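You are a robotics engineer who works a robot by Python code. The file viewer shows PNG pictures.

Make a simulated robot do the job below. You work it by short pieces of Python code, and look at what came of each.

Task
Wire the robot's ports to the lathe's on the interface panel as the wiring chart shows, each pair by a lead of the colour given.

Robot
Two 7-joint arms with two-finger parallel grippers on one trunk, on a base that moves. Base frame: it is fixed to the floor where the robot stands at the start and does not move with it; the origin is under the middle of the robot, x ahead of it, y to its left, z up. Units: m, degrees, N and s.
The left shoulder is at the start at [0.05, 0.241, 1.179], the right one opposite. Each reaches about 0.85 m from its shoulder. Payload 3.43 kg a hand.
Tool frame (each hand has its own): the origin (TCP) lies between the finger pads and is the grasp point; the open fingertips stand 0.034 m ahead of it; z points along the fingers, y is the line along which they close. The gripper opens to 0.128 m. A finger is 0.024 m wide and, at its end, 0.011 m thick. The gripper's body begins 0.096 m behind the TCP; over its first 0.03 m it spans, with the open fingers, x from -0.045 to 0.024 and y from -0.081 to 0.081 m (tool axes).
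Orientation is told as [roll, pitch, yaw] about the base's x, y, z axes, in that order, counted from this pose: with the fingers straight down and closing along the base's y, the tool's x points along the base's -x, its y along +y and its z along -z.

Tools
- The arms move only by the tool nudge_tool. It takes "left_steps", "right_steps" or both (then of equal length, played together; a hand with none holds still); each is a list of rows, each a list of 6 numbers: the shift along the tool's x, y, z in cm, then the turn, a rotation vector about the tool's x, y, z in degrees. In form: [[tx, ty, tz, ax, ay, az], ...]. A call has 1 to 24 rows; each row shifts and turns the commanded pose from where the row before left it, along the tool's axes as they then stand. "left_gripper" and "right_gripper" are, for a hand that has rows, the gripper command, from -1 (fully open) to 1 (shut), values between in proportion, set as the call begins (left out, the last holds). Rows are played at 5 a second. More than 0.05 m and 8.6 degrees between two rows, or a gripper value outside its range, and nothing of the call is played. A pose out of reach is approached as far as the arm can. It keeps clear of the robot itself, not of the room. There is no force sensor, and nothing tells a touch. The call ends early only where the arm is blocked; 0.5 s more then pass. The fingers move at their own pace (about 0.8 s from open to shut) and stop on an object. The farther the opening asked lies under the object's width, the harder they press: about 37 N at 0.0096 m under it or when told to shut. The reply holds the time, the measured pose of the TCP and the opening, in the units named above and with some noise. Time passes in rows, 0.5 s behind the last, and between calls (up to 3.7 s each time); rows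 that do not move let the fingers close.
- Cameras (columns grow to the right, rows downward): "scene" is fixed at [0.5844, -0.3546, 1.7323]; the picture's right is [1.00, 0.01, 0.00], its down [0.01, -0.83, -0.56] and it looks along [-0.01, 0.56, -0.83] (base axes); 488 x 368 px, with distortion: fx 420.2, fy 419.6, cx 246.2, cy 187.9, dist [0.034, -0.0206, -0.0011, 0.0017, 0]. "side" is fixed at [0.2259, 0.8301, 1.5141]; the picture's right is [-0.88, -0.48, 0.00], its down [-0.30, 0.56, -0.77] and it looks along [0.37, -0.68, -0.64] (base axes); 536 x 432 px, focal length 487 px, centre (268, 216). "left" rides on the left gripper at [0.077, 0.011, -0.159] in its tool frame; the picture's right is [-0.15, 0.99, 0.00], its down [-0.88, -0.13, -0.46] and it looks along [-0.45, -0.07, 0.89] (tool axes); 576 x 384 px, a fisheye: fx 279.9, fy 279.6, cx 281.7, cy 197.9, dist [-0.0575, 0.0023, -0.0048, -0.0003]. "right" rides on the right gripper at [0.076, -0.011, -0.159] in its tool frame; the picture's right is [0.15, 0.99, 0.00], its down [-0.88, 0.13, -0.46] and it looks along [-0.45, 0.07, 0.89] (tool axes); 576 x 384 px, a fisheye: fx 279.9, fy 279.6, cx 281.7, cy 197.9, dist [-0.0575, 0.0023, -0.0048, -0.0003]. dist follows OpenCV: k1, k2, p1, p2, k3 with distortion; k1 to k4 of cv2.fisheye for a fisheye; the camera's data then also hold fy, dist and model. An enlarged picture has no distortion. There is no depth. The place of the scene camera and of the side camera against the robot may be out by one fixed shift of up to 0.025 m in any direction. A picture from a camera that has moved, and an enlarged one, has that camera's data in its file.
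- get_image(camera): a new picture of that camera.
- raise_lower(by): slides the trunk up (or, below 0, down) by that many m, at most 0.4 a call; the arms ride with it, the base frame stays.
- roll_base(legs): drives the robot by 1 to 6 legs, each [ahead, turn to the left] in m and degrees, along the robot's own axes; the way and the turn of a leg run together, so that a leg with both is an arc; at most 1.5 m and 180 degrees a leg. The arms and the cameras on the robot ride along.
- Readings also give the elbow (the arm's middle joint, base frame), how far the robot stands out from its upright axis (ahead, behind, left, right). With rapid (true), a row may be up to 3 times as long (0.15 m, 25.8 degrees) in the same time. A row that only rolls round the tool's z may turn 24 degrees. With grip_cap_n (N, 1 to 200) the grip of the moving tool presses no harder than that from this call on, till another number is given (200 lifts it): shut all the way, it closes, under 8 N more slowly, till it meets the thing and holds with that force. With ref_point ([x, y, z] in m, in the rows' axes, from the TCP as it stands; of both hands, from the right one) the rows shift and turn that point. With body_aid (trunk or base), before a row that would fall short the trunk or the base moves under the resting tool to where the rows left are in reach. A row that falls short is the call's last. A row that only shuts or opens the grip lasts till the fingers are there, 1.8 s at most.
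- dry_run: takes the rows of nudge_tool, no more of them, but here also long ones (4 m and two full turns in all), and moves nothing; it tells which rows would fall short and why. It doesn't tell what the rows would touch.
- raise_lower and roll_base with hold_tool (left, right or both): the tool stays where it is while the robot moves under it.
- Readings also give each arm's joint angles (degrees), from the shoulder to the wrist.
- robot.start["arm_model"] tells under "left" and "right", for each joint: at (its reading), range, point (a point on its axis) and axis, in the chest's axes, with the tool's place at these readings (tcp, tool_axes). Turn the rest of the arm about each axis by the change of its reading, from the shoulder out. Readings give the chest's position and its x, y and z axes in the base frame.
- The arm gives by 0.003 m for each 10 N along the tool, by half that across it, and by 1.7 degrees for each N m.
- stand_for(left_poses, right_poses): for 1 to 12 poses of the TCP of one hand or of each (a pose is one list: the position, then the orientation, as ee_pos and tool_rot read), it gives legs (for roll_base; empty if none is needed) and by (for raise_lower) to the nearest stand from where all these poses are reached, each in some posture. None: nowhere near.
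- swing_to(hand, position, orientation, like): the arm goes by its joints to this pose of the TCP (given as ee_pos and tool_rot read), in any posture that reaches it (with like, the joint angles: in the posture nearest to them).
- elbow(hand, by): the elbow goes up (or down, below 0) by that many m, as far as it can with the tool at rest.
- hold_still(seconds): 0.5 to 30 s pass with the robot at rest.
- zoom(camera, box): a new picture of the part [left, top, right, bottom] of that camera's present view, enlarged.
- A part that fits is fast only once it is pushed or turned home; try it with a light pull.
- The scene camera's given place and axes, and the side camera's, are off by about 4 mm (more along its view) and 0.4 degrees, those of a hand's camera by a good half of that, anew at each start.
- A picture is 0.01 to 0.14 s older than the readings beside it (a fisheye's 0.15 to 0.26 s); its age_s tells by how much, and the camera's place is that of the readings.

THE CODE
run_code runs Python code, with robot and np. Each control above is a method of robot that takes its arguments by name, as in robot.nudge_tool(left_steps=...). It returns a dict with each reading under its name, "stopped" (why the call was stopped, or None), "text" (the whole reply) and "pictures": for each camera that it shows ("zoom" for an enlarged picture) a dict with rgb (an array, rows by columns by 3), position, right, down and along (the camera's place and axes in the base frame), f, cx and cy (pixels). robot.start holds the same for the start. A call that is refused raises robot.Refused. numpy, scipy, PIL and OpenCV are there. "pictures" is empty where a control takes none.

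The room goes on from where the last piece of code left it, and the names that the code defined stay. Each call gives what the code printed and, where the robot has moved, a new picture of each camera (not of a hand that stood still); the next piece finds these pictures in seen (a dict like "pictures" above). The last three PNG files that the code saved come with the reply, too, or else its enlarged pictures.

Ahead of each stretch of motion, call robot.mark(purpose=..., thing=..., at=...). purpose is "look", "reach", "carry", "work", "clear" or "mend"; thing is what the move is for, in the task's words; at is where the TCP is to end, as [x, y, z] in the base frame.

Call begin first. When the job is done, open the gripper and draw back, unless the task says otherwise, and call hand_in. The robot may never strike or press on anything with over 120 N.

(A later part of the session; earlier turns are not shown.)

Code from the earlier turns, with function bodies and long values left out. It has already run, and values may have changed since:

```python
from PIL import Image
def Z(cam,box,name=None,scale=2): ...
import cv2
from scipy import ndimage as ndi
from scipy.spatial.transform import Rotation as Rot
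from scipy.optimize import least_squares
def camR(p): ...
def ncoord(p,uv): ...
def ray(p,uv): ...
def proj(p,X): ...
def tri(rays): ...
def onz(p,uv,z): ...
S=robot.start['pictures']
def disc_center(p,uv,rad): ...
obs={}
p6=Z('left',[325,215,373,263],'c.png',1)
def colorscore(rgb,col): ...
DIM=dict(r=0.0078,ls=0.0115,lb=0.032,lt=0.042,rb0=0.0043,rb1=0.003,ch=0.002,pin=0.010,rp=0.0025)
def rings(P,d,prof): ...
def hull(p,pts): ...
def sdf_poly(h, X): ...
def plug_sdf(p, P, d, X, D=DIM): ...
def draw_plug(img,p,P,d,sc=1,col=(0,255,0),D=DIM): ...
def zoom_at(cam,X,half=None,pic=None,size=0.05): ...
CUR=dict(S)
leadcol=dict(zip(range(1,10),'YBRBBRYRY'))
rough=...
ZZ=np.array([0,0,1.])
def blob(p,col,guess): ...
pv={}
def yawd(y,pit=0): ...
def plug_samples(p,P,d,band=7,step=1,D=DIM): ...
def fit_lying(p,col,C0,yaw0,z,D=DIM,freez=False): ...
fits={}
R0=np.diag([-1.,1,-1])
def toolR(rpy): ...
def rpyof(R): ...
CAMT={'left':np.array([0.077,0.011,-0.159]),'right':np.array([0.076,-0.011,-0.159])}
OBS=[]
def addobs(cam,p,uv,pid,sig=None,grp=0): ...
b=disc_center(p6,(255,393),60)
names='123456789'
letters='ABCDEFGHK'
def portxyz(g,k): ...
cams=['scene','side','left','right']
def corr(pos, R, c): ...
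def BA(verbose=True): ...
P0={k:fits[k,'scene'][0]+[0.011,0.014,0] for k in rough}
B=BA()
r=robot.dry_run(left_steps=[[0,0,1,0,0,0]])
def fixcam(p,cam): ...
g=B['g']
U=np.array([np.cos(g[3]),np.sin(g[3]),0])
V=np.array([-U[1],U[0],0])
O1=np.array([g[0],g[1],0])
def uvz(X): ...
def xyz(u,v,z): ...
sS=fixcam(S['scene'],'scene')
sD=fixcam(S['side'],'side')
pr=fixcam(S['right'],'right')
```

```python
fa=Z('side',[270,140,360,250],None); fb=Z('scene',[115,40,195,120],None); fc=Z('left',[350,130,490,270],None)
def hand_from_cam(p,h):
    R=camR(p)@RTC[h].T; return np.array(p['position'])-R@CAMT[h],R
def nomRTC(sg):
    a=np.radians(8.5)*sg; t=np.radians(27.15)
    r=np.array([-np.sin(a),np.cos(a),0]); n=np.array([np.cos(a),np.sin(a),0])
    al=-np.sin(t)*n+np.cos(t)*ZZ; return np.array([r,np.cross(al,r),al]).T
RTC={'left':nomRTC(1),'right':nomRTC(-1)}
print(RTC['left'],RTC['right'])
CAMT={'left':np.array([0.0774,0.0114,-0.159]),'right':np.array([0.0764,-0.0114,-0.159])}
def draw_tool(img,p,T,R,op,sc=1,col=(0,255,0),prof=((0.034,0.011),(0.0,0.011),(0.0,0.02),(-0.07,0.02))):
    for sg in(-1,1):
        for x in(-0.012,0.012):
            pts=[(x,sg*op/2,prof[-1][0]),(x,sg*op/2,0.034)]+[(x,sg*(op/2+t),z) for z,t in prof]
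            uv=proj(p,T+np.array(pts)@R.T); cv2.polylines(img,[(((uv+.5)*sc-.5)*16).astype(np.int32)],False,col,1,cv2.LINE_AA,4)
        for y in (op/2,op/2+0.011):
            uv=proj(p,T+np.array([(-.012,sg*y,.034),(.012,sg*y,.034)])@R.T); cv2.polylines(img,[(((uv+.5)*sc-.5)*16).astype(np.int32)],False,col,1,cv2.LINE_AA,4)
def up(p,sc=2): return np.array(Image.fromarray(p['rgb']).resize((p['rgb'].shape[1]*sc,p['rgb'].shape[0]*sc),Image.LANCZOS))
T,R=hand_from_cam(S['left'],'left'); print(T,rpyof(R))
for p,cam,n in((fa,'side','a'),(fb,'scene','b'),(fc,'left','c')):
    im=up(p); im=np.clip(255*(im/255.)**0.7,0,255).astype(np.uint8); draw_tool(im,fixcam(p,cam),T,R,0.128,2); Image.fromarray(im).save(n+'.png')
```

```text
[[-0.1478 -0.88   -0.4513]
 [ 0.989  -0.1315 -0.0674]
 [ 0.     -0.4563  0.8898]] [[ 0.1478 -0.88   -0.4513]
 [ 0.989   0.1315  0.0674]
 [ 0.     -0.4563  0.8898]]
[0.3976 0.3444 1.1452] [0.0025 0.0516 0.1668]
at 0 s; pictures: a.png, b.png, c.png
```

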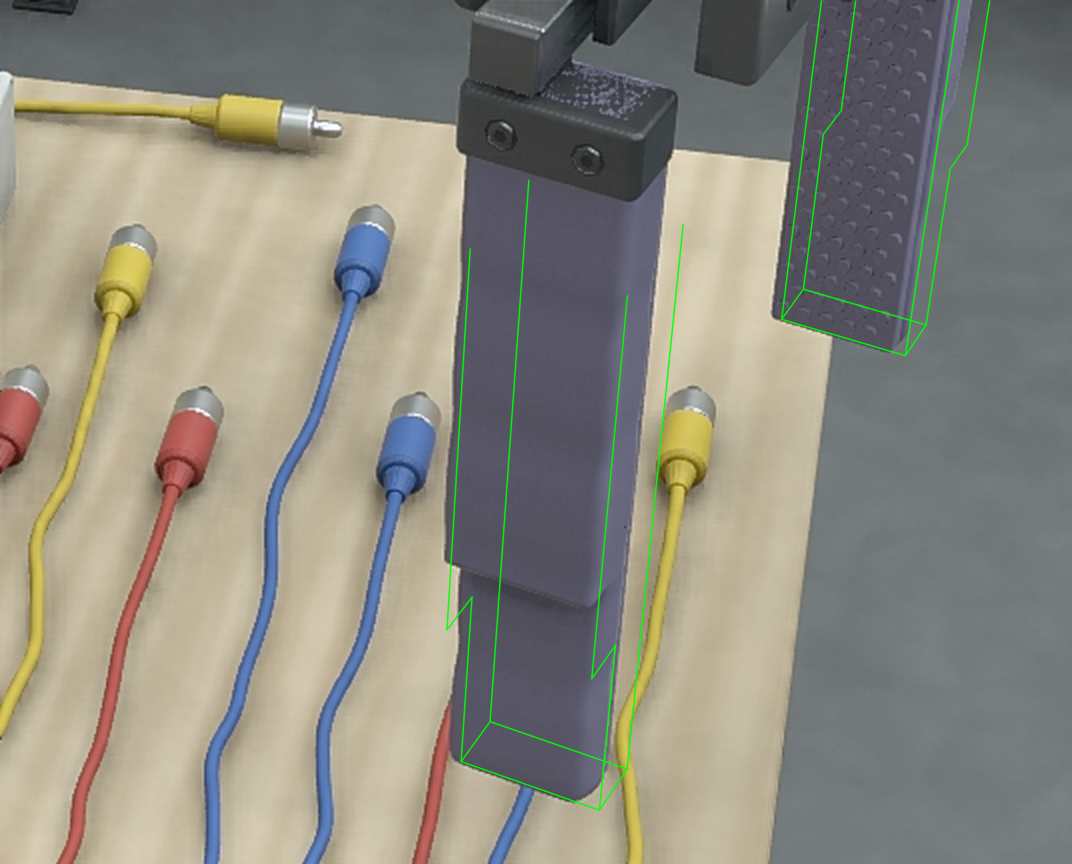

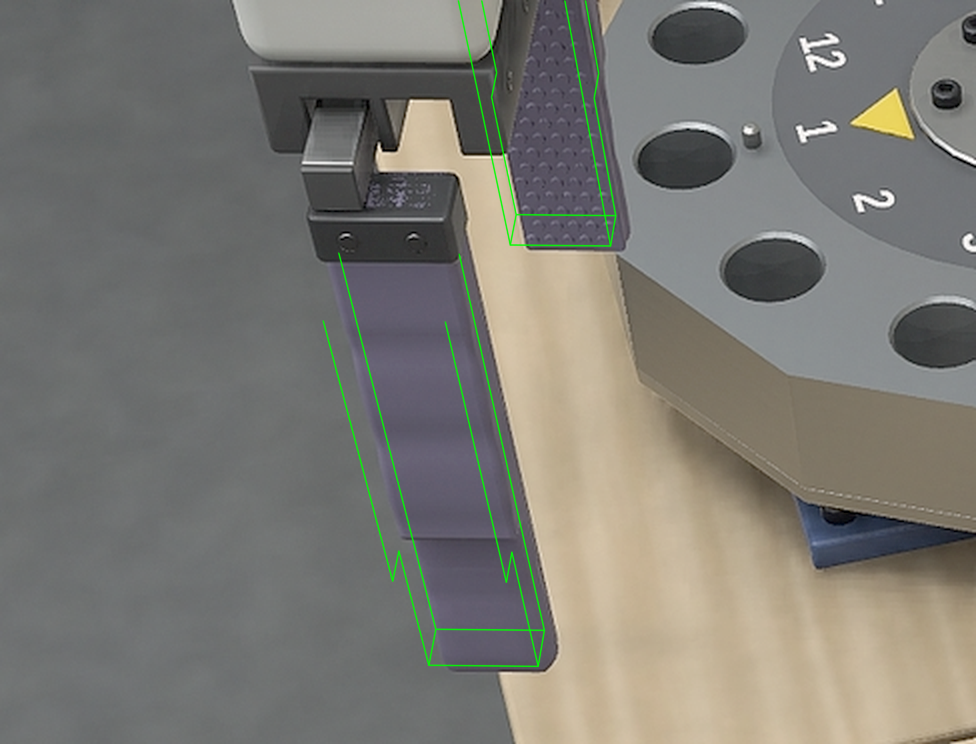

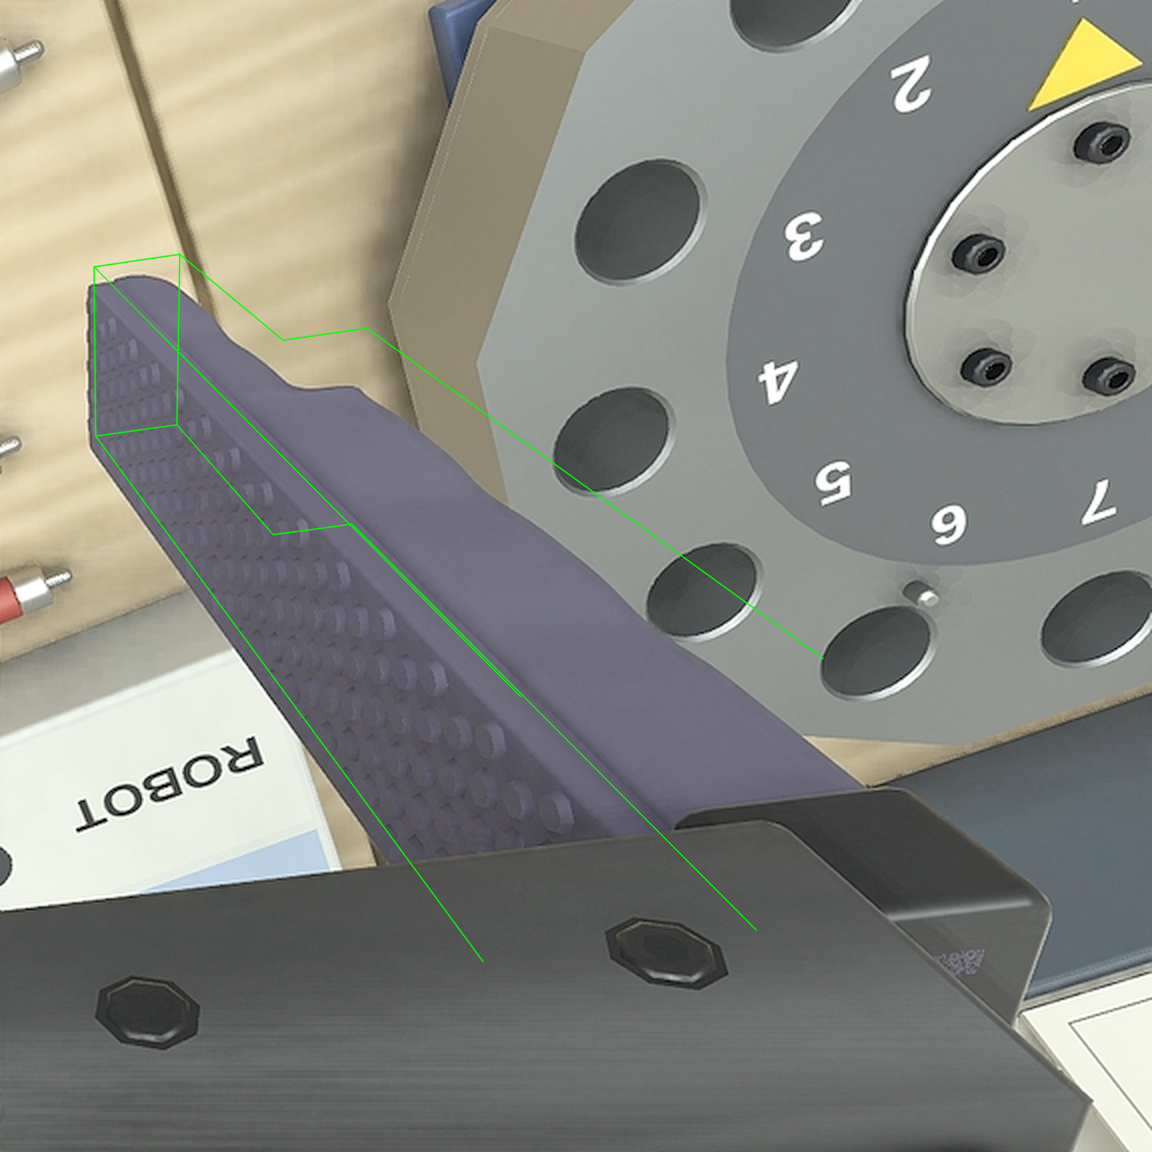

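```python
import time
AM=robot.start['arm_model']
class Arm:
    def __init__(s,h):
        m=AM[h]; s.q0=np.radians(m['at']); s.lo,s.hi=np.radians(m['range']).T
        s.P=np.array(m['point']); s.A=np.array(m['axis']); s.A/=np.linalg.norm(s.A,axis=1)[:,None]
        s.t=np.array(m['tcp']); M=np.array(m['tool_axes']).T; u,_,vt=np.linalg.svd(M); s.R=u@vt
        s.K=[np.array([[0,-a[2],a[1]],[a[2],0,-a[0]],[-a[1],a[0],0]]) for a in s.A]; s.K2=[k@k for k in s.K]
    def fk(s,q,full=False):
        R=np.eye(3);t=np.zeros(3);Ps=[];As=[]
        for i in range(7):
            Ps.append(R@s.P[i]+t);As.append(R@s.A[i])
            a=q[i]-s.q0[i]; Ri=np.eye(3)+np.sin(a)*s.K[i]+(1-np.cos(a))*s.K2[i]
            t=t+R@(s.P[i]-Ri@s.P[i]); R=R@Ri
        T=R@s.t+t
        return (T,R@s.R,np.array(Ps),np.array(As)) if full else (T,R@s.R)
    def ik(s,T,Rt,q,it=60,center=0.0):
        q=q.copy(); mid=(s.lo+s.hi)/2; hw=(s.hi-s.lo)/2
        for k in range(it):
            t,R,Ps,As=s.fk(q,True)
            E=Rt@R.T; w=0.5*np.array([E[2,1]-E[1,2],E[0,2]-E[2,0],E[1,0]-E[0,1]]); sn=np.linalg.norm(w); an=np.arctan2(sn,(np.trace(E)-1)/2); w=w/max(sn,1e-9)*an
            e=np.r_[T-t,w*0.25]
            if np.linalg.norm(e)<2e-4 and (center==0 or k>it-8): break
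            J=np.vstack([np.cross(As,t-Ps).T,As.T*0.25])
            Ji=J.T@np.linalg.inv(J@J.T+1e-4*np.eye(6)); dq=Ji@e
            if center and k<it-8:
                x=(q-mid)/hw; dq+=(np.eye(7)-Ji@J)@(-center*x**5/hw)
            m=np.abs(dq).max()
            if m>0.3: dq*=0.3/m
            q=np.clip(q+dq,s.lo,s.hi)
        return q,np.linalg.norm(e)
    def margin(s,q): return np.degrees(np.minimum(q-s.lo,s.hi-q).min())
ARM={h:Arm(h) for h in('left','right')}
AL=np.radians(45)
def R_grasp(d,al=AL):
    z=np.cos(al)*d-np.sin(al)*ZZ; x=np.sin(al)*d+np.cos(al)*ZZ; return np.array([x,np.cross(z,x),z]).T
def R_ins(az,al=AL):
    # az: direction in which the hand leans, degrees from -V towards +U
    l=-V*np.cos(np.radians(az))+U*np.sin(np.radians(az))
    z=-np.cos(al)*ZZ-np.sin(al)*l; x=-np.sin(al)*ZZ+np.cos(al)*l; return np.array([x,np.cross(z,x),z]).T
GP=np.array([0.0035,0,0.0265])
def chest(u,v,hd,z):
    a=np.arctan2(V[1],V[0])+np.radians(hd); return xyz(u,v,z),Rot.from_euler('z',a).as_matrix()
rng=np.random.default_rng(0)
def best_ik(h,ch,T,R,n=6,q0=None):
    a=ARM[h]; Tc=ch[1].T@(T-ch[0]); Rc=ch[1].T@R; out=[]
    for i in range(n):
        q=q0 if (i==0 and q0 is not None) else a.lo+(a.hi-a.lo)*rng.uniform(.15,.85,7)
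        q,e=a.ik(Tc,Rc,q,50,center=0.5)
        if e<1e-3: out.append((a.margin(q),q))
    out.sort(key=lambda t:-t[0]); return out
def gpose(key,al=AL):
    d={'a':-U,'b':U}[key[1]] if key[0]<9 else {'a':-V,'b':V}[key[1]]
    R=R_grasp(d,al); return B['P'][key]-R@GP,R
def ipose(k,az,al=AL):
    R=R_ins(az,al); return portxyz(B['g'],k)+0.022*ZZ-R@GP,R
t0=time.time()
for h,u0 in(('left',0.2),('right',0.2),('left',0.38),('right',0.05)):
    ch=chest(u0,-0.59,0,1.18); print(h,u0)
    for nm,(T,R) in [(k,gpose(k)) for k in [(8,'a'),(8,'b'),(1,'a'),(1,'b'),(9,'a'),(9,'b')]]+[((k,az),ipose(k,az)) for k,az in[('1',0),('A',0),('A',45),('9',0),('K',0),('K',45)]]:
        o=best_ik(h,ch,T,R)
        print('  ',nm,[(round(m),np.degrees(q).round().astype(int).tolist()) for m,q in o[:1]])
print(time.time()-t0)
```

```text
left 0.2
   (8, 'a') [(14, [89, 8, -120, 69, 79, -101, -28])]
   (8, 'b') [(34, [69, 11, -86, 68, -78, 47, -47])]
   (1, 'a') [(4, [97, 6, -127, 111, -86, 97, -168])]
   (1, 'b') [(35, [37, 12, -67, 109, -129, 66, -13])]
   (9, 'a') []
   (9, 'b') []
   ('1', 0) [(31, [84, 48, -99, 113, 35, -65, 81])]
   ('A', 0) [(47, [67, 41, -75, 97, 35, -66, 62])]
   ('A', 45) [(23, [83, 17, -95, 74, 42, -92, 105])]
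   ('9', 0) []
   ('K', 0) []
   ('K', 45) []
right 0.2
   (8, 'a') [(17, [70, -6, -87, 50, -76, 46, -48])]
   (8, 'b') [(9, [85, -6, -116, 54, -101, 106, 151])]
   (1, 'a') [(34, [64, 11, -94, 105, -122, 44, 7])]
   (1, 'b') [(17, [96, 1, -125, 107, 96, -98, 12])]
   (9, 'a') []
   (9, 'b') []
   ('1', 0) []
   ('A', 0) []
   ('A', 45) [(13, [76, -10, -83, 47, 61, -44, 17])]
   ('9', 0) [(30, [78, 57, -93, 114, 36, -61, 73])]
   ('K', 0) [(45, [49, 41, -48, 98, 31, -70, 44])]
   ('K', 45) [(61, [58, 50, -56, 77, 90, -54, -31])]
left 0.38
   (8, 'a') [(18, [89, 35, -117, 81, -117, 97, 141])]
   (8, 'b') [(59, [63, 36, -77, 81, -72, 56, -60])]
   (1, 'a') [(11, [95, 45, -130, 126, 66, -104, -4])]
   (1, 'b') [(18, [21, 40, -45, 126, -111, 68, -33])]
   (9, 'a') []
   (9, 'b') []
   ('1', 0) [(37, [55, 72, -65, 107, 46, -50, 47])]
   ('A', 0) [(52, [39, 50, -31, 92, 42, -62, 24])]
   ('A', 45) [(25, [39, 9, -8, 83, -21, -90, 44])]
   ('9', 0) [(24, [77, 1, -91, 84, 32, -83, 87])]
   ('K', 0) [(19, [69, -4, -76, 67, 23, -78, 70])]
   ('K', 45) []
right 0.05
   (8, 'a') [(43, [79, 20, -102, 75, -58, 39, -56])]
   (8, 'b') [(6, [33, -17, -3, 76, 119, 109, 80])]
   (1, 'a') [(21, [80, 37, -111, 123, -114, 27, 2])]
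   (1, 'b') [(2, [-3, -16, -12, 123, -69, -113, -113])]
   (9, 'a') []
   (9, 'b') []
   ('1', 0) [(27, [73, 4, -87, 87, 28, -85, 84])]
   ('A', 0) [(23, [70, 0, -78, 71, 25, -78, 71])]
   ('A', 45) [(38, [65, 15, -66, 75, 55, -54, 9])]
   ('9', 0) [(38, [59, 74, -70, 106, 49, -46, 45])]
   ('K', 0) [(54, [72, 64, -82, 90, 55, -43, 40])]
   ('K', 45) [(52, [64, 55, -60, 54, 111, -61, -60])]
3.505429744720459
at 0 s; pictures: none, as the robot has not moved
```

```python
import itertools
posesL=[((8,'a'),gpose((8,'a'))),((8,'b'),gpose((8,'b'))),((1,'a'),gpose((1,'a'))),((2,'a'),gpose((2,'a'))),((1,'b'),gpose((1,'b'))),((7,'b'),gpose((7,'b'))),((5,'b'),gpose((5,'b')))]
posesL+=[((k,az),ipose(k,az)) for k,az in[('1',0),('A',-45),('A',-70),('9',0),('7',10),('H',-70),('G',-70),('D',-70)]]
seed={}
a=ARM['left']
def seeded(T,R,ch,q0):
    q,e=a.ik(ch[1].T@(T-ch[0]),ch[1].T@R,q0,60,center=0.5); return q,e
qa=np.radians([89,35,-117,81,63,-97,-39]);qb=np.radians([63,36,-77,81,108,-56,120]);qi=np.radians([70,30,-80,90,40,-70,60])
for u0,v0,hd,z in itertools.product((0.28,0.36),(-0.55,-0.59),(0,-15),(1.18,1.1)):
    ch=chest(u0,v0,hd,z); out=[]
    for nm,(T,R) in posesL:
        q,e=seeded(T,R,ch,qa if nm[1]=='a' else qb if nm[1]=='b' else qi)
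        out.append(round(a.margin(q)) if e<1e-3 else -1)
    print(u0,v0,hd,z,out)
```

```text
0.28 -0.55 0 1.18 [15, 34, 14, 13, 18, 25, 21, 22, 58, 40, 6, 21, 33, 41, 54]
0.28 -0.55 0 1.1 [14, 26, 10, 10, 7, 17, 10, 19, 56, 35, 6, 20, 34, 42, 48]
0.28 -0.55 -15 1.18 [12, 25, 6, 4, 7, 19, 21, 10, 45, 40, 23, 20, 58, 55, 52]
0.28 -0.55 -15 1.1 [9, 18, -1, -1, -1, 8, 10, 7, 43, 41, 24, 23, 57, 52, 50]
0.28 -0.59 0 1.18 [15, 42, 16, 13, 22, 34, 21, 31, 62, 36, 4, 20, 25, 34, 50]
0.28 -0.59 0 1.1 [14, 34, 17, 13, 9, 26, 12, 28, 54, 31, 4, 20, 27, 35, 45]
0.28 -0.59 -15 1.18 [13, 32, 12, 5, 13, 22, 20, 18, 53, 43, 25, 22, 53, 61, 58]
0.28 -0.59 -15 1.1 [9, 25, 5, 0, 6, 14, 10, 16, 53, 38, 25, 24, 54, 56, 51]
0.36 -0.55 0 1.18 [15, 43, 11, 6, 12, 31, 21, 26, 59, 31, 21, 23, 44, 52, 48]
0.36 -0.55 0 1.1 [13, 35, 4, 2, 5, 23, 10, 24, 52, 27, 21, 27, 45, 52, 43]
0.36 -0.55 -15 1.18 [10, 37, 1, 5, 1, 22, 19, 16, 33, 37, 22, 18, 53, 51, 49]
0.36 -0.55 -15 1.1 [4, 31, -1, -1, -1, 14, 6, 14, 41, 34, 26, 22, 51, 49, 49]
0.36 -0.59 0 1.18 [16, 49, 13, 9, 19, 38, 24, 35, 55, -1, 20, 27, 37, 44, 44]
0.36 -0.59 0 1.1 [14, 41, 12, 5, 8, 31, 15, 32, 48, -1, 20, 28, 39, 46, 39]
0.36 -0.59 -15 1.18 [12, 44, 3, 5, 7, 29, 18, 24, 38, 32, 25, 21, 63, 62, 52]
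0.36 -0.59 -15 1.1 [7, 36, -1, -1, -1, 22, 7, 21, 44, 28, 27, 23, 56, 54, 46]
at 0 s; pictures: none, as the robot has not moved
```

```python
from scipy.interpolate import PchipInterpolator
CAMT={'left':np.array([0.0766,0.0114,-0.159]),'right':np.array([0.0764,-0.0114,-0.159])}
def pose(h):
    p=robot.get_image(camera=h)['pictures'][h]; CUR[h]=p
    return hand_from_cam(p,h)
def rel_rows(seq,T,R):
    rows=[]
    for T2,R2 in seq:
        rows.append([float(v) for v in np.r_[R.T@(T2-T)*100,np.degrees(Rot.from_matrix(R.T@R2).as_rotvec())]]); T,R=T2,R2
    return rows
def path(way,vmax=0.04,wmax=8.0,ref=GP,ease=True,nmin=1):
    # smooth path of the grip point through the waypoints; returns poses of the TCP, one per row
    Ps=np.array([T+R@ref for T,R in way]); Rs=[R for T,R in way]
    ang=np.array([Rot.from_matrix(Rs[i].T@Rs[i+1]).magnitude() for i in range(len(way)-1)])
    seg=np.maximum(np.maximum(np.linalg.norm(np.diff(Ps,axis=0),axis=1)/vmax,np.degrees(ang)/wmax),1e-6)
    t=np.r_[0,np.cumsum(seg)]
    qs=Rot.from_matrix(np.array(Rs)).as_quat()
    for i in range(1,len(qs)):
        if qs[i]@qs[i-1]<0: qs[i]*=-1
    tt=np.linspace(0,t[-1],600)
    if len(way)>2:
        Pd=PchipInterpolator(t,Ps)(tt); Qd=PchipInterpolator(t,qs)(tt)
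    else:
        Pd=Ps[0]+np.outer(tt/t[-1],Ps[1]-Ps[0]); Qd=qs[0]+np.outer(tt/t[-1],qs[1]-qs[0])
    Rd=Rot.from_quat(Qd); Td=Pd-Rd.apply(ref)
    ds=np.maximum(np.linalg.norm(np.diff(Td,axis=0),axis=1)/vmax,np.degrees((Rd[:-1].inv()*Rd[1:]).magnitude())/wmax)
    s=np.r_[0,np.cumsum(ds+1e-12)]
    n=max(nmin,int(np.ceil(s[-1]+(1.2 if ease and s[-1]>1.5 else 0))))
    w=np.ones(n)
    if ease and n>=3: w[0]=0.55; w[-1]=0.35
    if ease and n>=6: w[-2]=0.75; 
    while s[-1]*w.max()/w.sum()>1.03: w=np.insert(w,len(w)//2,1.0)
    sk=np.cumsum(w)/w.sum()*s[-1]
    idx=np.interp(sk,s,np.arange(600)); out=[]
    for f in idx:
        i=min(int(f),598); a_=f-i
        Rk=Rot.from_quat(Qd[i]/np.linalg.norm(Qd[i])*(1-a_)+Qd[i+1]/np.linalg.norm(Qd[i+1])*a_).as_matrix()
        out.append((Pd[i]*(1-a_)+Pd[i+1]*a_-Rk@ref,Rk))
    return out
def lifted(p,dz): return p[0]+dz*ZZ,p[1]
ch=chest(0.33,-0.585,-4,1.18); ch0=(np.array([0,0,1.18]),np.eye(3))
def torel(p): return ch0[0]+ch[1].T@(p[0]-ch[0]),ch[1].T@p[1]
T,R=hand_from_cam(S['left'],'left')
for nm,way in dict(b7=[lifted(gpose((7,'b')),.1),gpose((7,'b')),lifted(gpose((7,'b')),.1),ipose('6',10)],
   a7=[lifted(gpose((7,'a')),.1),gpose((7,'a')),lifted(gpose((7,'a')),.1),ipose('H',-70)],
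   a1=[lifted(gpose((1,'a')),.1),gpose((1,'a')),lifted(gpose((1,'a')),.1),ipose('A',-60)],
   a2=[lifted(gpose((2,'a')),.1),gpose((2,'a')),lifted(gpose((2,'a')),.1),ipose('D',-60)],
   b1=[lifted(gpose((1,'b')),.1),gpose((1,'b')),lifted(gpose((1,'b')),.1),ipose('3',0)],
   b8=[lifted(gpose((8,'b')),.1),gpose((8,'b')),lifted(gpose((8,'b')),.1),ipose('9',0)]).items():
    r=robot.dry_run(left_steps=rel_rows([torel(w) for w in way],T,R)); print(nm,r['text'])
```

```text
b7 left hand would fall short: row 1, 2, 3, 4 (row 1: joint 1, 2 at its end (1 is at the shoulder); short by 0.098 m and 22.0 degrees; another posture of the arm reaches the last pose; with body_aid the robot looks for a place from which the rows are in reach)
a7 left hand would fall short: row 1, 2, 3, 4 (row 1: joint 1, 2 at its end (1 is at the shoulder); short by 0.043 m and 20.0 degrees; another posture of the arm reaches the last pose; with body_aid the robot looks for a place from which the rows are in reach)
a1 left hand would fall short: row 2, 4 (row 2: joint 1, 2 at its end (1 is at the shoulder); short by 0.049 m and 0.0 degrees; another posture of the arm reaches the last pose; with body_aid the robot looks for a place from which the rows are in reach)
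a2 left hand would fall short: row 4 (row 4: joint 1, 5 at its end (1 is at the shoulder); short by 0.02 m and 5.0 degrees; another posture of the arm reaches the last pose; with body_aid the robot looks for a place from which the rows are in reach)
b1 left hand would fall short: row 1, 2, 3 (row 1: joint 2, 7 at its end (1 is at the shoulder); short by 0.011 m and 3.0 degrees; another posture of the arm reaches the last pose; with body_aid the robot looks for a place from which the rows are in reach)
b8 left hand would fall short: row 1, 2, 3, 4 (row 1: joint 1, 2 at its end (1 is at the shoulder); short by 0.021 m and 5.0 degrees; another posture of the arm reaches the last pose; with body_aid the robot looks for a place from which the rows are in reach)
at 0 s; pictures: scene, side
```

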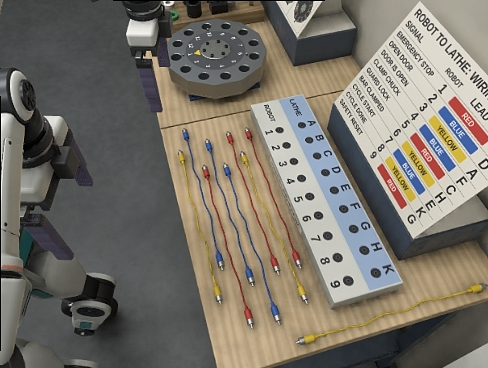

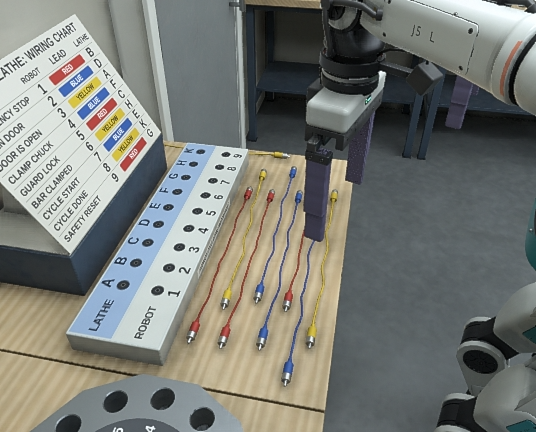

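```python
for u0,v0,hd,z in [(0.33,-0.585,0,1.18),(0.33,-0.55,0,1.18),(0.33,-0.55,0,1.10),(0.33,-0.52,0,1.10)]:
    ch=chest(u0,v0,hd,z); print(u0,v0,hd,z)
    L=[((9,'a',al),gpose((9,'a'),np.radians(al))) for al in(55,60,65,70)]+[((9,'b',al),gpose((9,'b'),np.radians(al))) for al in(35,45)]
    L+=[(('8',0,65),ipose('8',0,np.radians(65))),(('8',30,65),ipose('8',30,np.radians(65))),(('K',90,40),ipose('K',90,np.radians(40))),(('K',60,40),ipose('K',60,np.radians(40)))]
    for nm,(T,R) in L:
        o=best_ik('right',ch,T,R,n=10)
        seenq=[];
        for m,q in o:
            k=(q[5]>0)
            if k not in [s[0] for s in seenq]: seenq.append((k,round(m),np.degrees(q).round().astype(int).tolist()))
        print('  ',nm,[s[1:] for s in seenq])
```

```text
0.33 -0.585 0 1.18
   (9, 'a', 55) [(9, [83, 15, -105, 39, -67, 106, -156]), (8, [81, 15, -101, 40, 109, -107, 25])]
   (9, 'a', 60) [(15, [85, 20, -105, 52, -68, 100, -150]), (13, [83, 21, -101, 52, 108, -102, 31])]
   (9, 'a', 65) [(19, [86, 25, -103, 62, -71, 96, -145]), (17, [84, 26, -99, 62, 105, -98, 36])]
   (9, 'a', 70) [(24, [87, 29, -102, 70, -75, 91, -141]), (21, [84, 30, -97, 70, 101, -94, 40])]
   (9, 'b', 35) []
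   (9, 'b', 45) []
   ('8', 0, 65) [(34, [27, 14, -51, 110, -22, -76, 55]), (9, [22, 10, -45, 110, 155, 73, -132])]
   ('8', 30, 65) [(32, [46, 43, -69, 112, 10, -41, 55])]
   ('K', 90, 40) [(22, [75, 13, -50, 24, 91, -87, -86]), (22, [84, 16, -93, 24, -48, 79, 91])]
   ('K', 60, 40) [(43, [57, 27, -42, 70, 74, -72, -36]), (31, [96, 34, -116, 70, -48, 38, 135])]
0.33 -0.55 0 1.18
   (9, 'a', 55) [(14, [85, 23, -106, 58, -65, 101, -147]), (13, [84, 23, -105, 58, 114, -102, 33])]
   (9, 'a', 60) [(18, [86, 27, -105, 66, -68, 97, -142]), (17, [85, 28, -102, 66, 110, -98, 38])]
   (9, 'a', 65) [(21, [86, 31, -103, 74, -72, 94, -138]), (21, [85, 31, -101, 74, 107, -94, 42])]
   (9, 'a', 70) [(26, [88, 34, -103, 82, -75, 89, -135]), (24, [86, 35, -100, 82, 103, -91, 46])]
   (9, 'b', 35) [(38, [74, 16, -98, 40, 38, -27, -117]), (24, [75, 15, -102, 40, -140, 26, 65])]
   (9, 'b', 45) [(23, [76, 8, -93, 25, -114, 33, 31]), (22, [74, 8, -86, 25, 61, -35, -150])]
   ('8', 0, 65) [(28, [17, 10, -47, 116, -28, -76, 48])]
   ('8', 30, 65) [(25, [59, 48, -87, 119, 0, -44, 74])]
   ('K', 90, 40) [(40, [78, 28, -78, 50, -64, 75, 104]), (30, [68, 24, -53, 50, 95, -85, -73])]
   ('K', 60, 40) [(55, [83, 43, -92, 82, 104, -45, -29]), (21, [56, 35, -49, 82, -102, 68, 151])]
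0.33 -0.55 0 1.1
   (9, 'a', 55) [(9, [95, 25, -109, 63, -57, 106, -144]), (8, [94, 25, -107, 63, 121, -107, 37])]
   (9, 'a', 60) [(14, [97, 29, -108, 70, -60, 101, -140]), (13, [95, 29, -106, 70, 118, -102, 40])]
   (9, 'a', 65) [(16, [96, 33, -103, 78, 114, -99, 44]), (12, [91, 33, -96, 77, -70, 103, -134])]
   (9, 'a', 70) [(21, [99, 35, -106, 84, 113, -94, 47])]
   (9, 'b', 35) [(44, [80, 21, -93, 52, 42, -37, -123]), (23, [77, 21, -86, 52, -141, 39, 53])]
   (9, 'b', 45) [(36, [80, 15, -81, 38, -124, 46, 33]), (3, [68, -16, 38, 38, -33, -53, 169])]
   ('8', 0, 65) [(22, [23, 4, -42, 122, -24, -87, 37]), (7, [24, 5, -43, 122, 157, 88, -141])]
   ('8', 30, 65) [(18, [74, 50, -90, 126, 15, -49, 72]), (4, [47, 45, -60, 126, -160, 55, -131])]
   ('K', 90, 40) [(41, [95, 30, -100, 52, -44, 74, 105])]
   ('K', 60, 40) [(41, [66, 37, -51, 84, 83, -74, -23]), (25, [108, 41, -116, 84, -54, 42, 147])]
0.33 -0.52 0 1.1
   (9, 'a', 55) [(12, [96, 30, -109, 74, -57, 103, -139])]
   (9, 'a', 60) [(16, [98, 33, -108, 80, -60, 99, -135]), (14, [95, 34, -104, 80, 117, -101, 46])]
   (9, 'a', 65) [(18, [97, 37, -104, 87, 115, -97, 49])]
   (9, 'a', 70) [(21, [98, 39, -103, 93, 112, -94, 52])]
   (9, 'b', 35) [(50, [75, 27, -83, 65, 33, -45, -121])]
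   (9, 'b', 45) [(41, [87, 23, -99, 55, 61, -44, -131]), (41, [90, 22, -106, 55, -115, 42, 51])]
   ('8', 0, 65) [(16, [19, 4, -44, 128, -28, -89, 36]), (12, [109, 15, -125, 128, -152, 90, -51])]
   ('8', 30, 65) [(12, [48, 48, -63, 132, 17, -58, 54]), (1, [45, 47, -60, 132, -163, 58, -128])]
   ('K', 90, 40) [(40, [88, 36, -85, 65, -57, 75, 114]), (33, [78, 34, -66, 65, 109, -82, -62])]
   ('K', 60, 40) [(46, [69, 44, -58, 92, 87, -69, -18]), (18, [108, 45, -115, 92, -61, 41, 154])]
at 0 s; pictures: none, as the robot has not moved
```

```python
def drive(legs,x=0,y=0,h=0):
    for s,t in legs:
        t=np.radians(t)
        c=s*np.sinc(t/2/np.pi); x+=c*np.cos(h+t/2); y+=c*np.sin(h+t/2); h+=t
    return np.array([x,y,h])
tg=xyz(0.335,-0.57,0); hd=np.arctan2(V[1],V[0])
f=lambda x: drive([[0.05,x[0]],[x[1],0],[0.06,x[2]]])-[tg[0],tg[1],hd]
x=least_squares(f,[-20,0.12,37]).x; legs=[[0.05,float(x[0])],[float(x[1]),0],[0.06,float(x[2])]]; print(legs)
robot.mark(purpose='reach',thing='yellow lead for ports 8 and K',at=[float(v) for v in B['P'][9,'a']])
r=robot.roll_base(legs=legs); print(r['text']); LAST=r
```

```text
[[0.05, -20.75204241627762], [0.12944826232786769, 0], [0.06, 37.923503186959884]]
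clock: 4.3
left_ee_pos: [0.5108, 0.3877, 1.146]
left_tool_rot: [0.0, 0.0, 17.0]
left_opening: 0.128
left_joint angles: [-17.6, 129.2, 31.9, 101.9, 128.1, -90.3, 29.1]
left_elbow: [0.2108, 0.4341, 1.3687]
right_ee_pos: [0.5184, 0.0368, 1.1645]
right_tool_rot: [0.1, 0.1, 16.9]
right_opening: 0.1278
right_joint angles: [114.0, 10.7, -72.0, 101.3, -61.3, 105.6, -81.6]
right_elbow: [0.6254, -0.2295, 1.3091]
trunk travel left (down, up): [-0.35, 0.051]
robot x, y, heading: [0.2277, -0.0523, 17.1]
stands out: [0.444, 0.28, 0.548, 0.337]
chest position: [0.2295, -0.056, 1.1788]
chest axes: [[0.9569, 0.2903, 0.0001], [-0.2903, 0.9569, 0.0005], [0.0001, -0.0005, 1.0]]
at 4 s; pictures: scene, right, left, side
```

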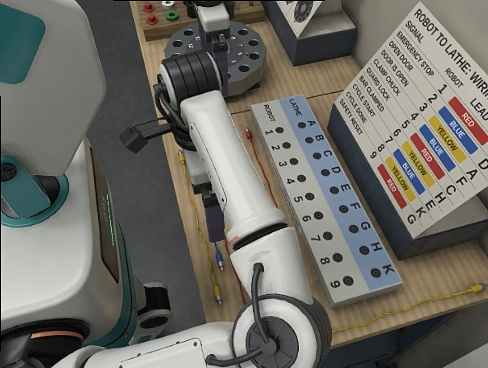

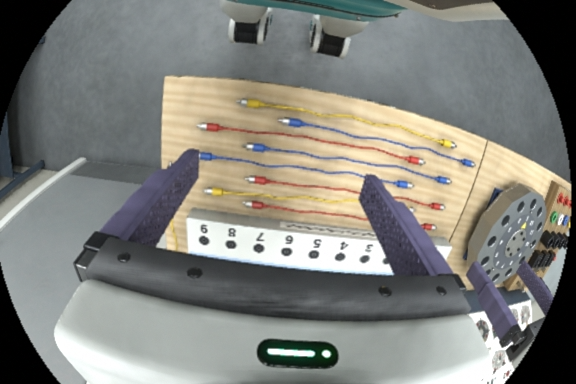

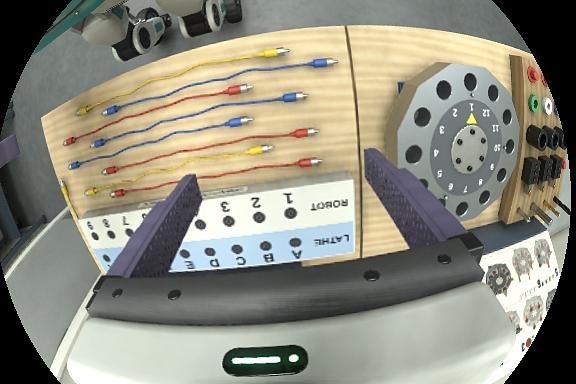

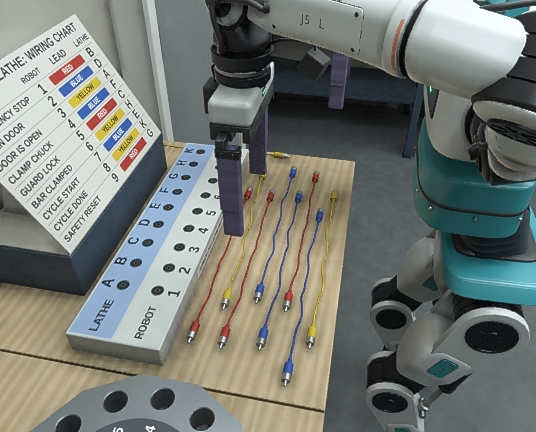

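```python
def add_ports(cam,keys,grp,show=False):
    out=[]
    for k in keys:
        X=portxyz(B['g'],k); p=zoom_at(cam,X,size=0.03); q=fixcam(p,cam); g_=proj(q,X)[0]
        rad=0.011/np.dot(X-q['position'],q['along'])*p['f']
        b=disc_center(p,g_,rad*1.9)
        if b is None or b[0]>rad*0.6: print(k,'bad',b); continue
        # refine on the bright ring round the hole
        uv=ring_center(p,q,X+(onz(q,b[1:3],X[2])-X))
        out.append((k,round(b[0],1),np.round(np.array(b[1:3])-uv,1)))
        addobs(cam,p,uv,k,sig=0.6/p['f'],grp=grp)
    print(cam,out)
def ring_center(p,q,X0,rr=0.0036):
    g_=cv2.GaussianBlur(p['rgb'].astype(np.float32).mean(2),(0,0),0.8)
    th=np.linspace(0,2*np.pi,48,endpoint=False); c=np.stack([np.cos(th),np.sin(th),0*th],1)
    def sc(x):
        X=X0+[x[0]/1000,x[1]/1000,0]; uv=proj(q,X+c*x[2]/1000)
        return -np.minimum(ndi.map_coordinates(g_,[uv[:,1],uv[:,0]],order=1,mode='nearest'),170).mean()
    from scipy.optimize import minimize
    best=min(([dx,dy,r_] for dx in(-.6,-.3,0,.3,.6) for dy in(-.6,-.3,0,.3,.6) for r_ in(3.2,3.5,3.8)),key=sc)
    x=minimize(sc,best,method='Nelder-Mead',options=dict(initial_simplex=np.array(best)+np.vstack([np.zeros(3),np.eye(3)*0.15]),xatol=0.01,fatol=0.05)).x
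    ring_center.r=x[2]
    return proj(q,X0+[x[0]/1000,x[1]/1000,0])[0]
YAW={k:np.mean([np.angle(np.exp(1j*(f_[1]))) for (kk,c),f_ in fits.items() if kk==k]) for k in rough}
def add_plugs(cam,keys,grp):
    out=[]
    for k in keys:
        X=B['P'][k]; p=zoom_at(cam,X,size=0.04); q=fixcam(p,cam)
        C,yw,e=fit_lying(q,leadcol[k[0]],X,YAW[k],X[2])
        out.append((k,np.round((C-X)[:2]*1000,1),round(e,2)))
        if np.linalg.norm(C-X)<0.008: addobs(cam,p,proj(q,C)[0],k,sig=0.0004/np.linalg.norm(C-q['position']),grp=grp)
    print(cam,out)
DIM.update(r=0.0075,ls=0.011)
CUR.update(seen)
add_ports('right','456789',1); print(ring_center.r)
add_ports('left','123ABCD89',1); print(ring_center.r)
add_plugs('right',[(1,'a'),(2,'a'),(3,'a'),(4,'a'),(5,'a'),(1,'b'),(2,'b'),(3,'b'),(4,'b'),(6,'b'),(7,'b'),(8,'b')],1)
add_plugs('left',[(i,e) for i in range(1,9) for e in 'ab'],1)
B=BA()
p=Z('right',[0,100,220,320],'a.png',2);p=Z('left',[0,130,150,330],'b.png',1)
```

```text
right [('4', np.float64(2.6), array([ 0.1, -1.2])), ('5', np.float64(3.6), array([-0.6, -1.3])), ('6', np.float64(3.9), array([-0. , -1.3])), ('7', np.float64(4.6), array([ 0. , -1.3])), ('8', np.float64(5.2), array([ 0.1, -1.5])), ('9', np.float64(5.9), array([ 0.5, -1.4]))]
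3.6076248411345544
left [('1', np.float64(6.2), array([ 0.1, -1.3])), ('2', np.float64(5.8), array([-0.1, -1.4])), ('3', np.float64(5.3), array([-0.2, -1.4])), ('A', np.float64(6.2), array([ 0.1, -1. ])), ('B', np.float64(5.9), array([-0.1, -1. ])), ('C', np.float64(5.4), array([-0.1, -1.1])), ('D', np.float64(4.5), array([ 0.4, -1. ])), ('8', np.float64(2.5), array([ 0.4, -1. ])), ('9', np.float64(1.4), array([ 0.6, -1. ]))]
3.616459935306482
right [((1, 'a'), array([ 0.4, -0.2]), np.float64(0.25)), ((2, 'a'), array([ 0.5, -0.1]), np.float64(0.2)), ((3, 'a'), array([ 0.2, -0.6]), np.float64(0.23)), ((4, 'a'), array([ 0.4, -0.1]), np.float64(0.2)), ((5, 'a'), array([ 0.2, -0.5]), np.float64(0.22)), ((1, 'b'), array([-0.8,  0.4]), np.float64(0.26)), ((2, 'b'), array([-0.7,  0.3]), np.float64(0.22)), ((3, 'b'), array([-1.1,  0.5]), np.float64(0.23)), ((4, 'b'), array([-0.9,  0.4]), np.float64(0.21)), ((6, 'b'), array([-1., -0.]), np.float64(0.23)), ((7, 'b'), array([-1.3, -0.2]), np.float64(0.26)), ((8, 'b'), array([-1. , -0.1]), np.float64(0.23))]
left [((1, 'a'), array([ 1.3, -0.9]), np.float64(0.26)), ((1, 'b'), array([0.3, 0.3]), np.float64(0.22)), ((2, 'a'), array([ 1.4, -1.2]), np.float64(0.24)), ((2, 'b'), array([ 0.4, -0.2]), np.float64(0.23)), ((3, 'a'), array([ 1.2, -1.1]), np.float64(0.24)), ((3, 'b'), array([0.2, 0.5]), np.float64(0.21)), ((4, 'a'), array([ 1.3, -1.2]), np.float64(0.24)), ((4, 'b'), array([0.3, 0. ]), np.float64(0.22)), ((5, 'a'), array([ 1.2, -1.3]), np.float64(0.24)), ((5, 'b'), array([-0. ,  0.1]), np.float64(0.21)), ((6, 'a'), array([ 1.3, -1.3]), np.float64(0.22)), ((6, 'b'), array([ 0.2, -0.2]), np.float64(0.23)), ((7, 'a'), array([ 1. , -1.1]), np.float64(0.23)), ((7, 'b'), array([-0.2, -0.1]), np.float64(0.22)), ((8, 'a'), array([ 1.2,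 -1.3]), np.float64(0.24)), ((8, 'b'), array([ 0.2, -0.1]), np.float64(0.24))]
rms 0.3205548159452905
scene [-0.8005  0.8427 -0.3541] [0.1626 0.2699 0.0156]
side [-1.5516 -0.0425 -2.1005] [-0.0133  0.0395 -0.0448]
left [0.809  0.7215 2.3777] [0.0413 0.1361 0.2645]
right [-0.1267  0.4205 -0.4649] [ 0.1104  0.0204 -0.1351]
shift [0.0071 0.0113 0.0035] grid [ 0.6761  0.4319  0.8792 -1.273   0.0562  0.0644] -72.9350002908216 sd [0.0015 0.0013 0.0023 0.0017 0.0002 0.0002 0.0024] zplug 0.8410248807630004
at 4 s; pictures: a.png, b.png
```

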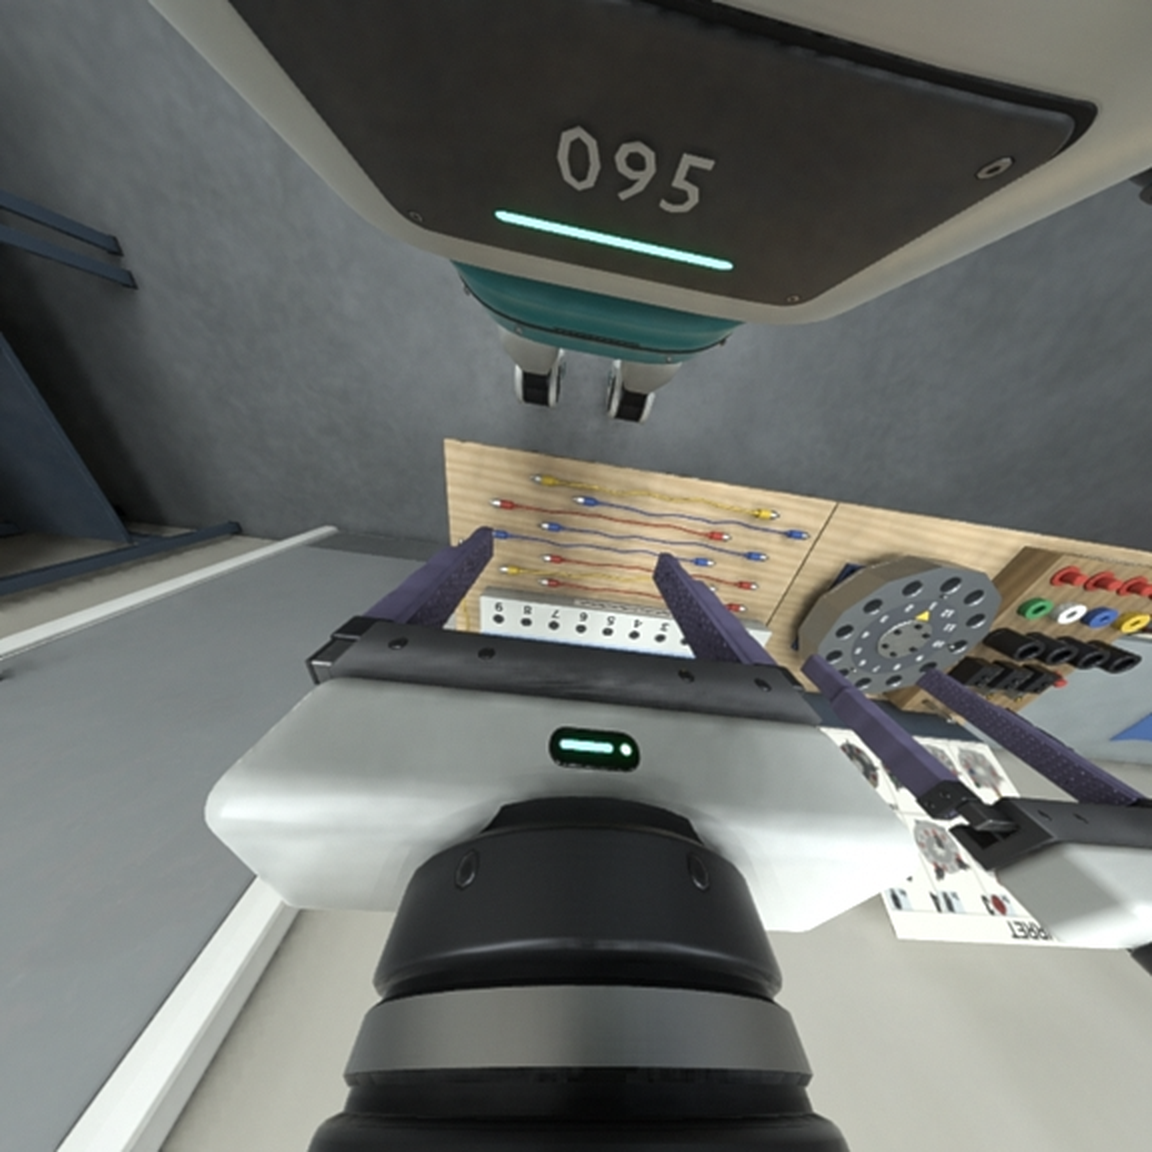

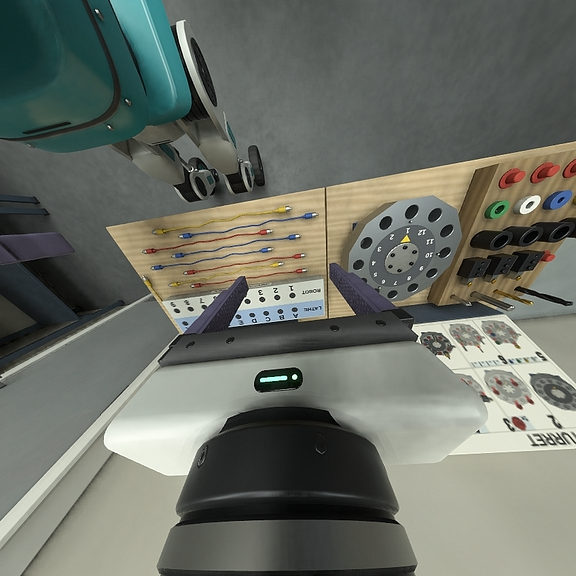

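```python
ft={};tl=[]
for h in('right','left'):
    T,R=hand_from_cam(CUR[h],h); row=[]
    for sg in(-1,1):
        p=zoom_at(h,T+R@np.array([0,sg*0.064,0.03]),half=30); ft[h,sg]=(p,T,R)
        im=np.clip(255*(p['rgb']/255.)**0.7,0,255).astype(np.uint8); q=fixcam(p,h)
        for x in(-.012,.012):
            uv=proj(q,T+R@np.array([x,sg*0.064,0.034]))[0]; cv2.drawMarker(im,(int(round(uv[0])),int(round(uv[1]))),(0,255,0),cv2.MARKER_CROSS,9,1); print(h,sg,x,uv,p['f'])
        row.append(im)
    tl.append(np.hstack(row))
Image.fromarray(np.vstack(tl)).save('a.png')
```

```text
right -1 -0.012 [314.2774 401.7998] 2148.7
right -1 0.012 [316.8704 162.431 ] 2148.7
right 1 -0.012 [227.8452 385.1787] 2148.7
right 1 0.012 [297.1615 165.0764] 2148.7
left -1 -0.012 [330.2984 382.6897] 2148.7
left -1 0.012 [258.5732 159.4771] 2148.7
left 1 -0.012 [250.7524 394.1113] 2148.7
left 1 0.012 [247.7872 151.2863] 2148.7
at 4 s; pictures: a.png
```

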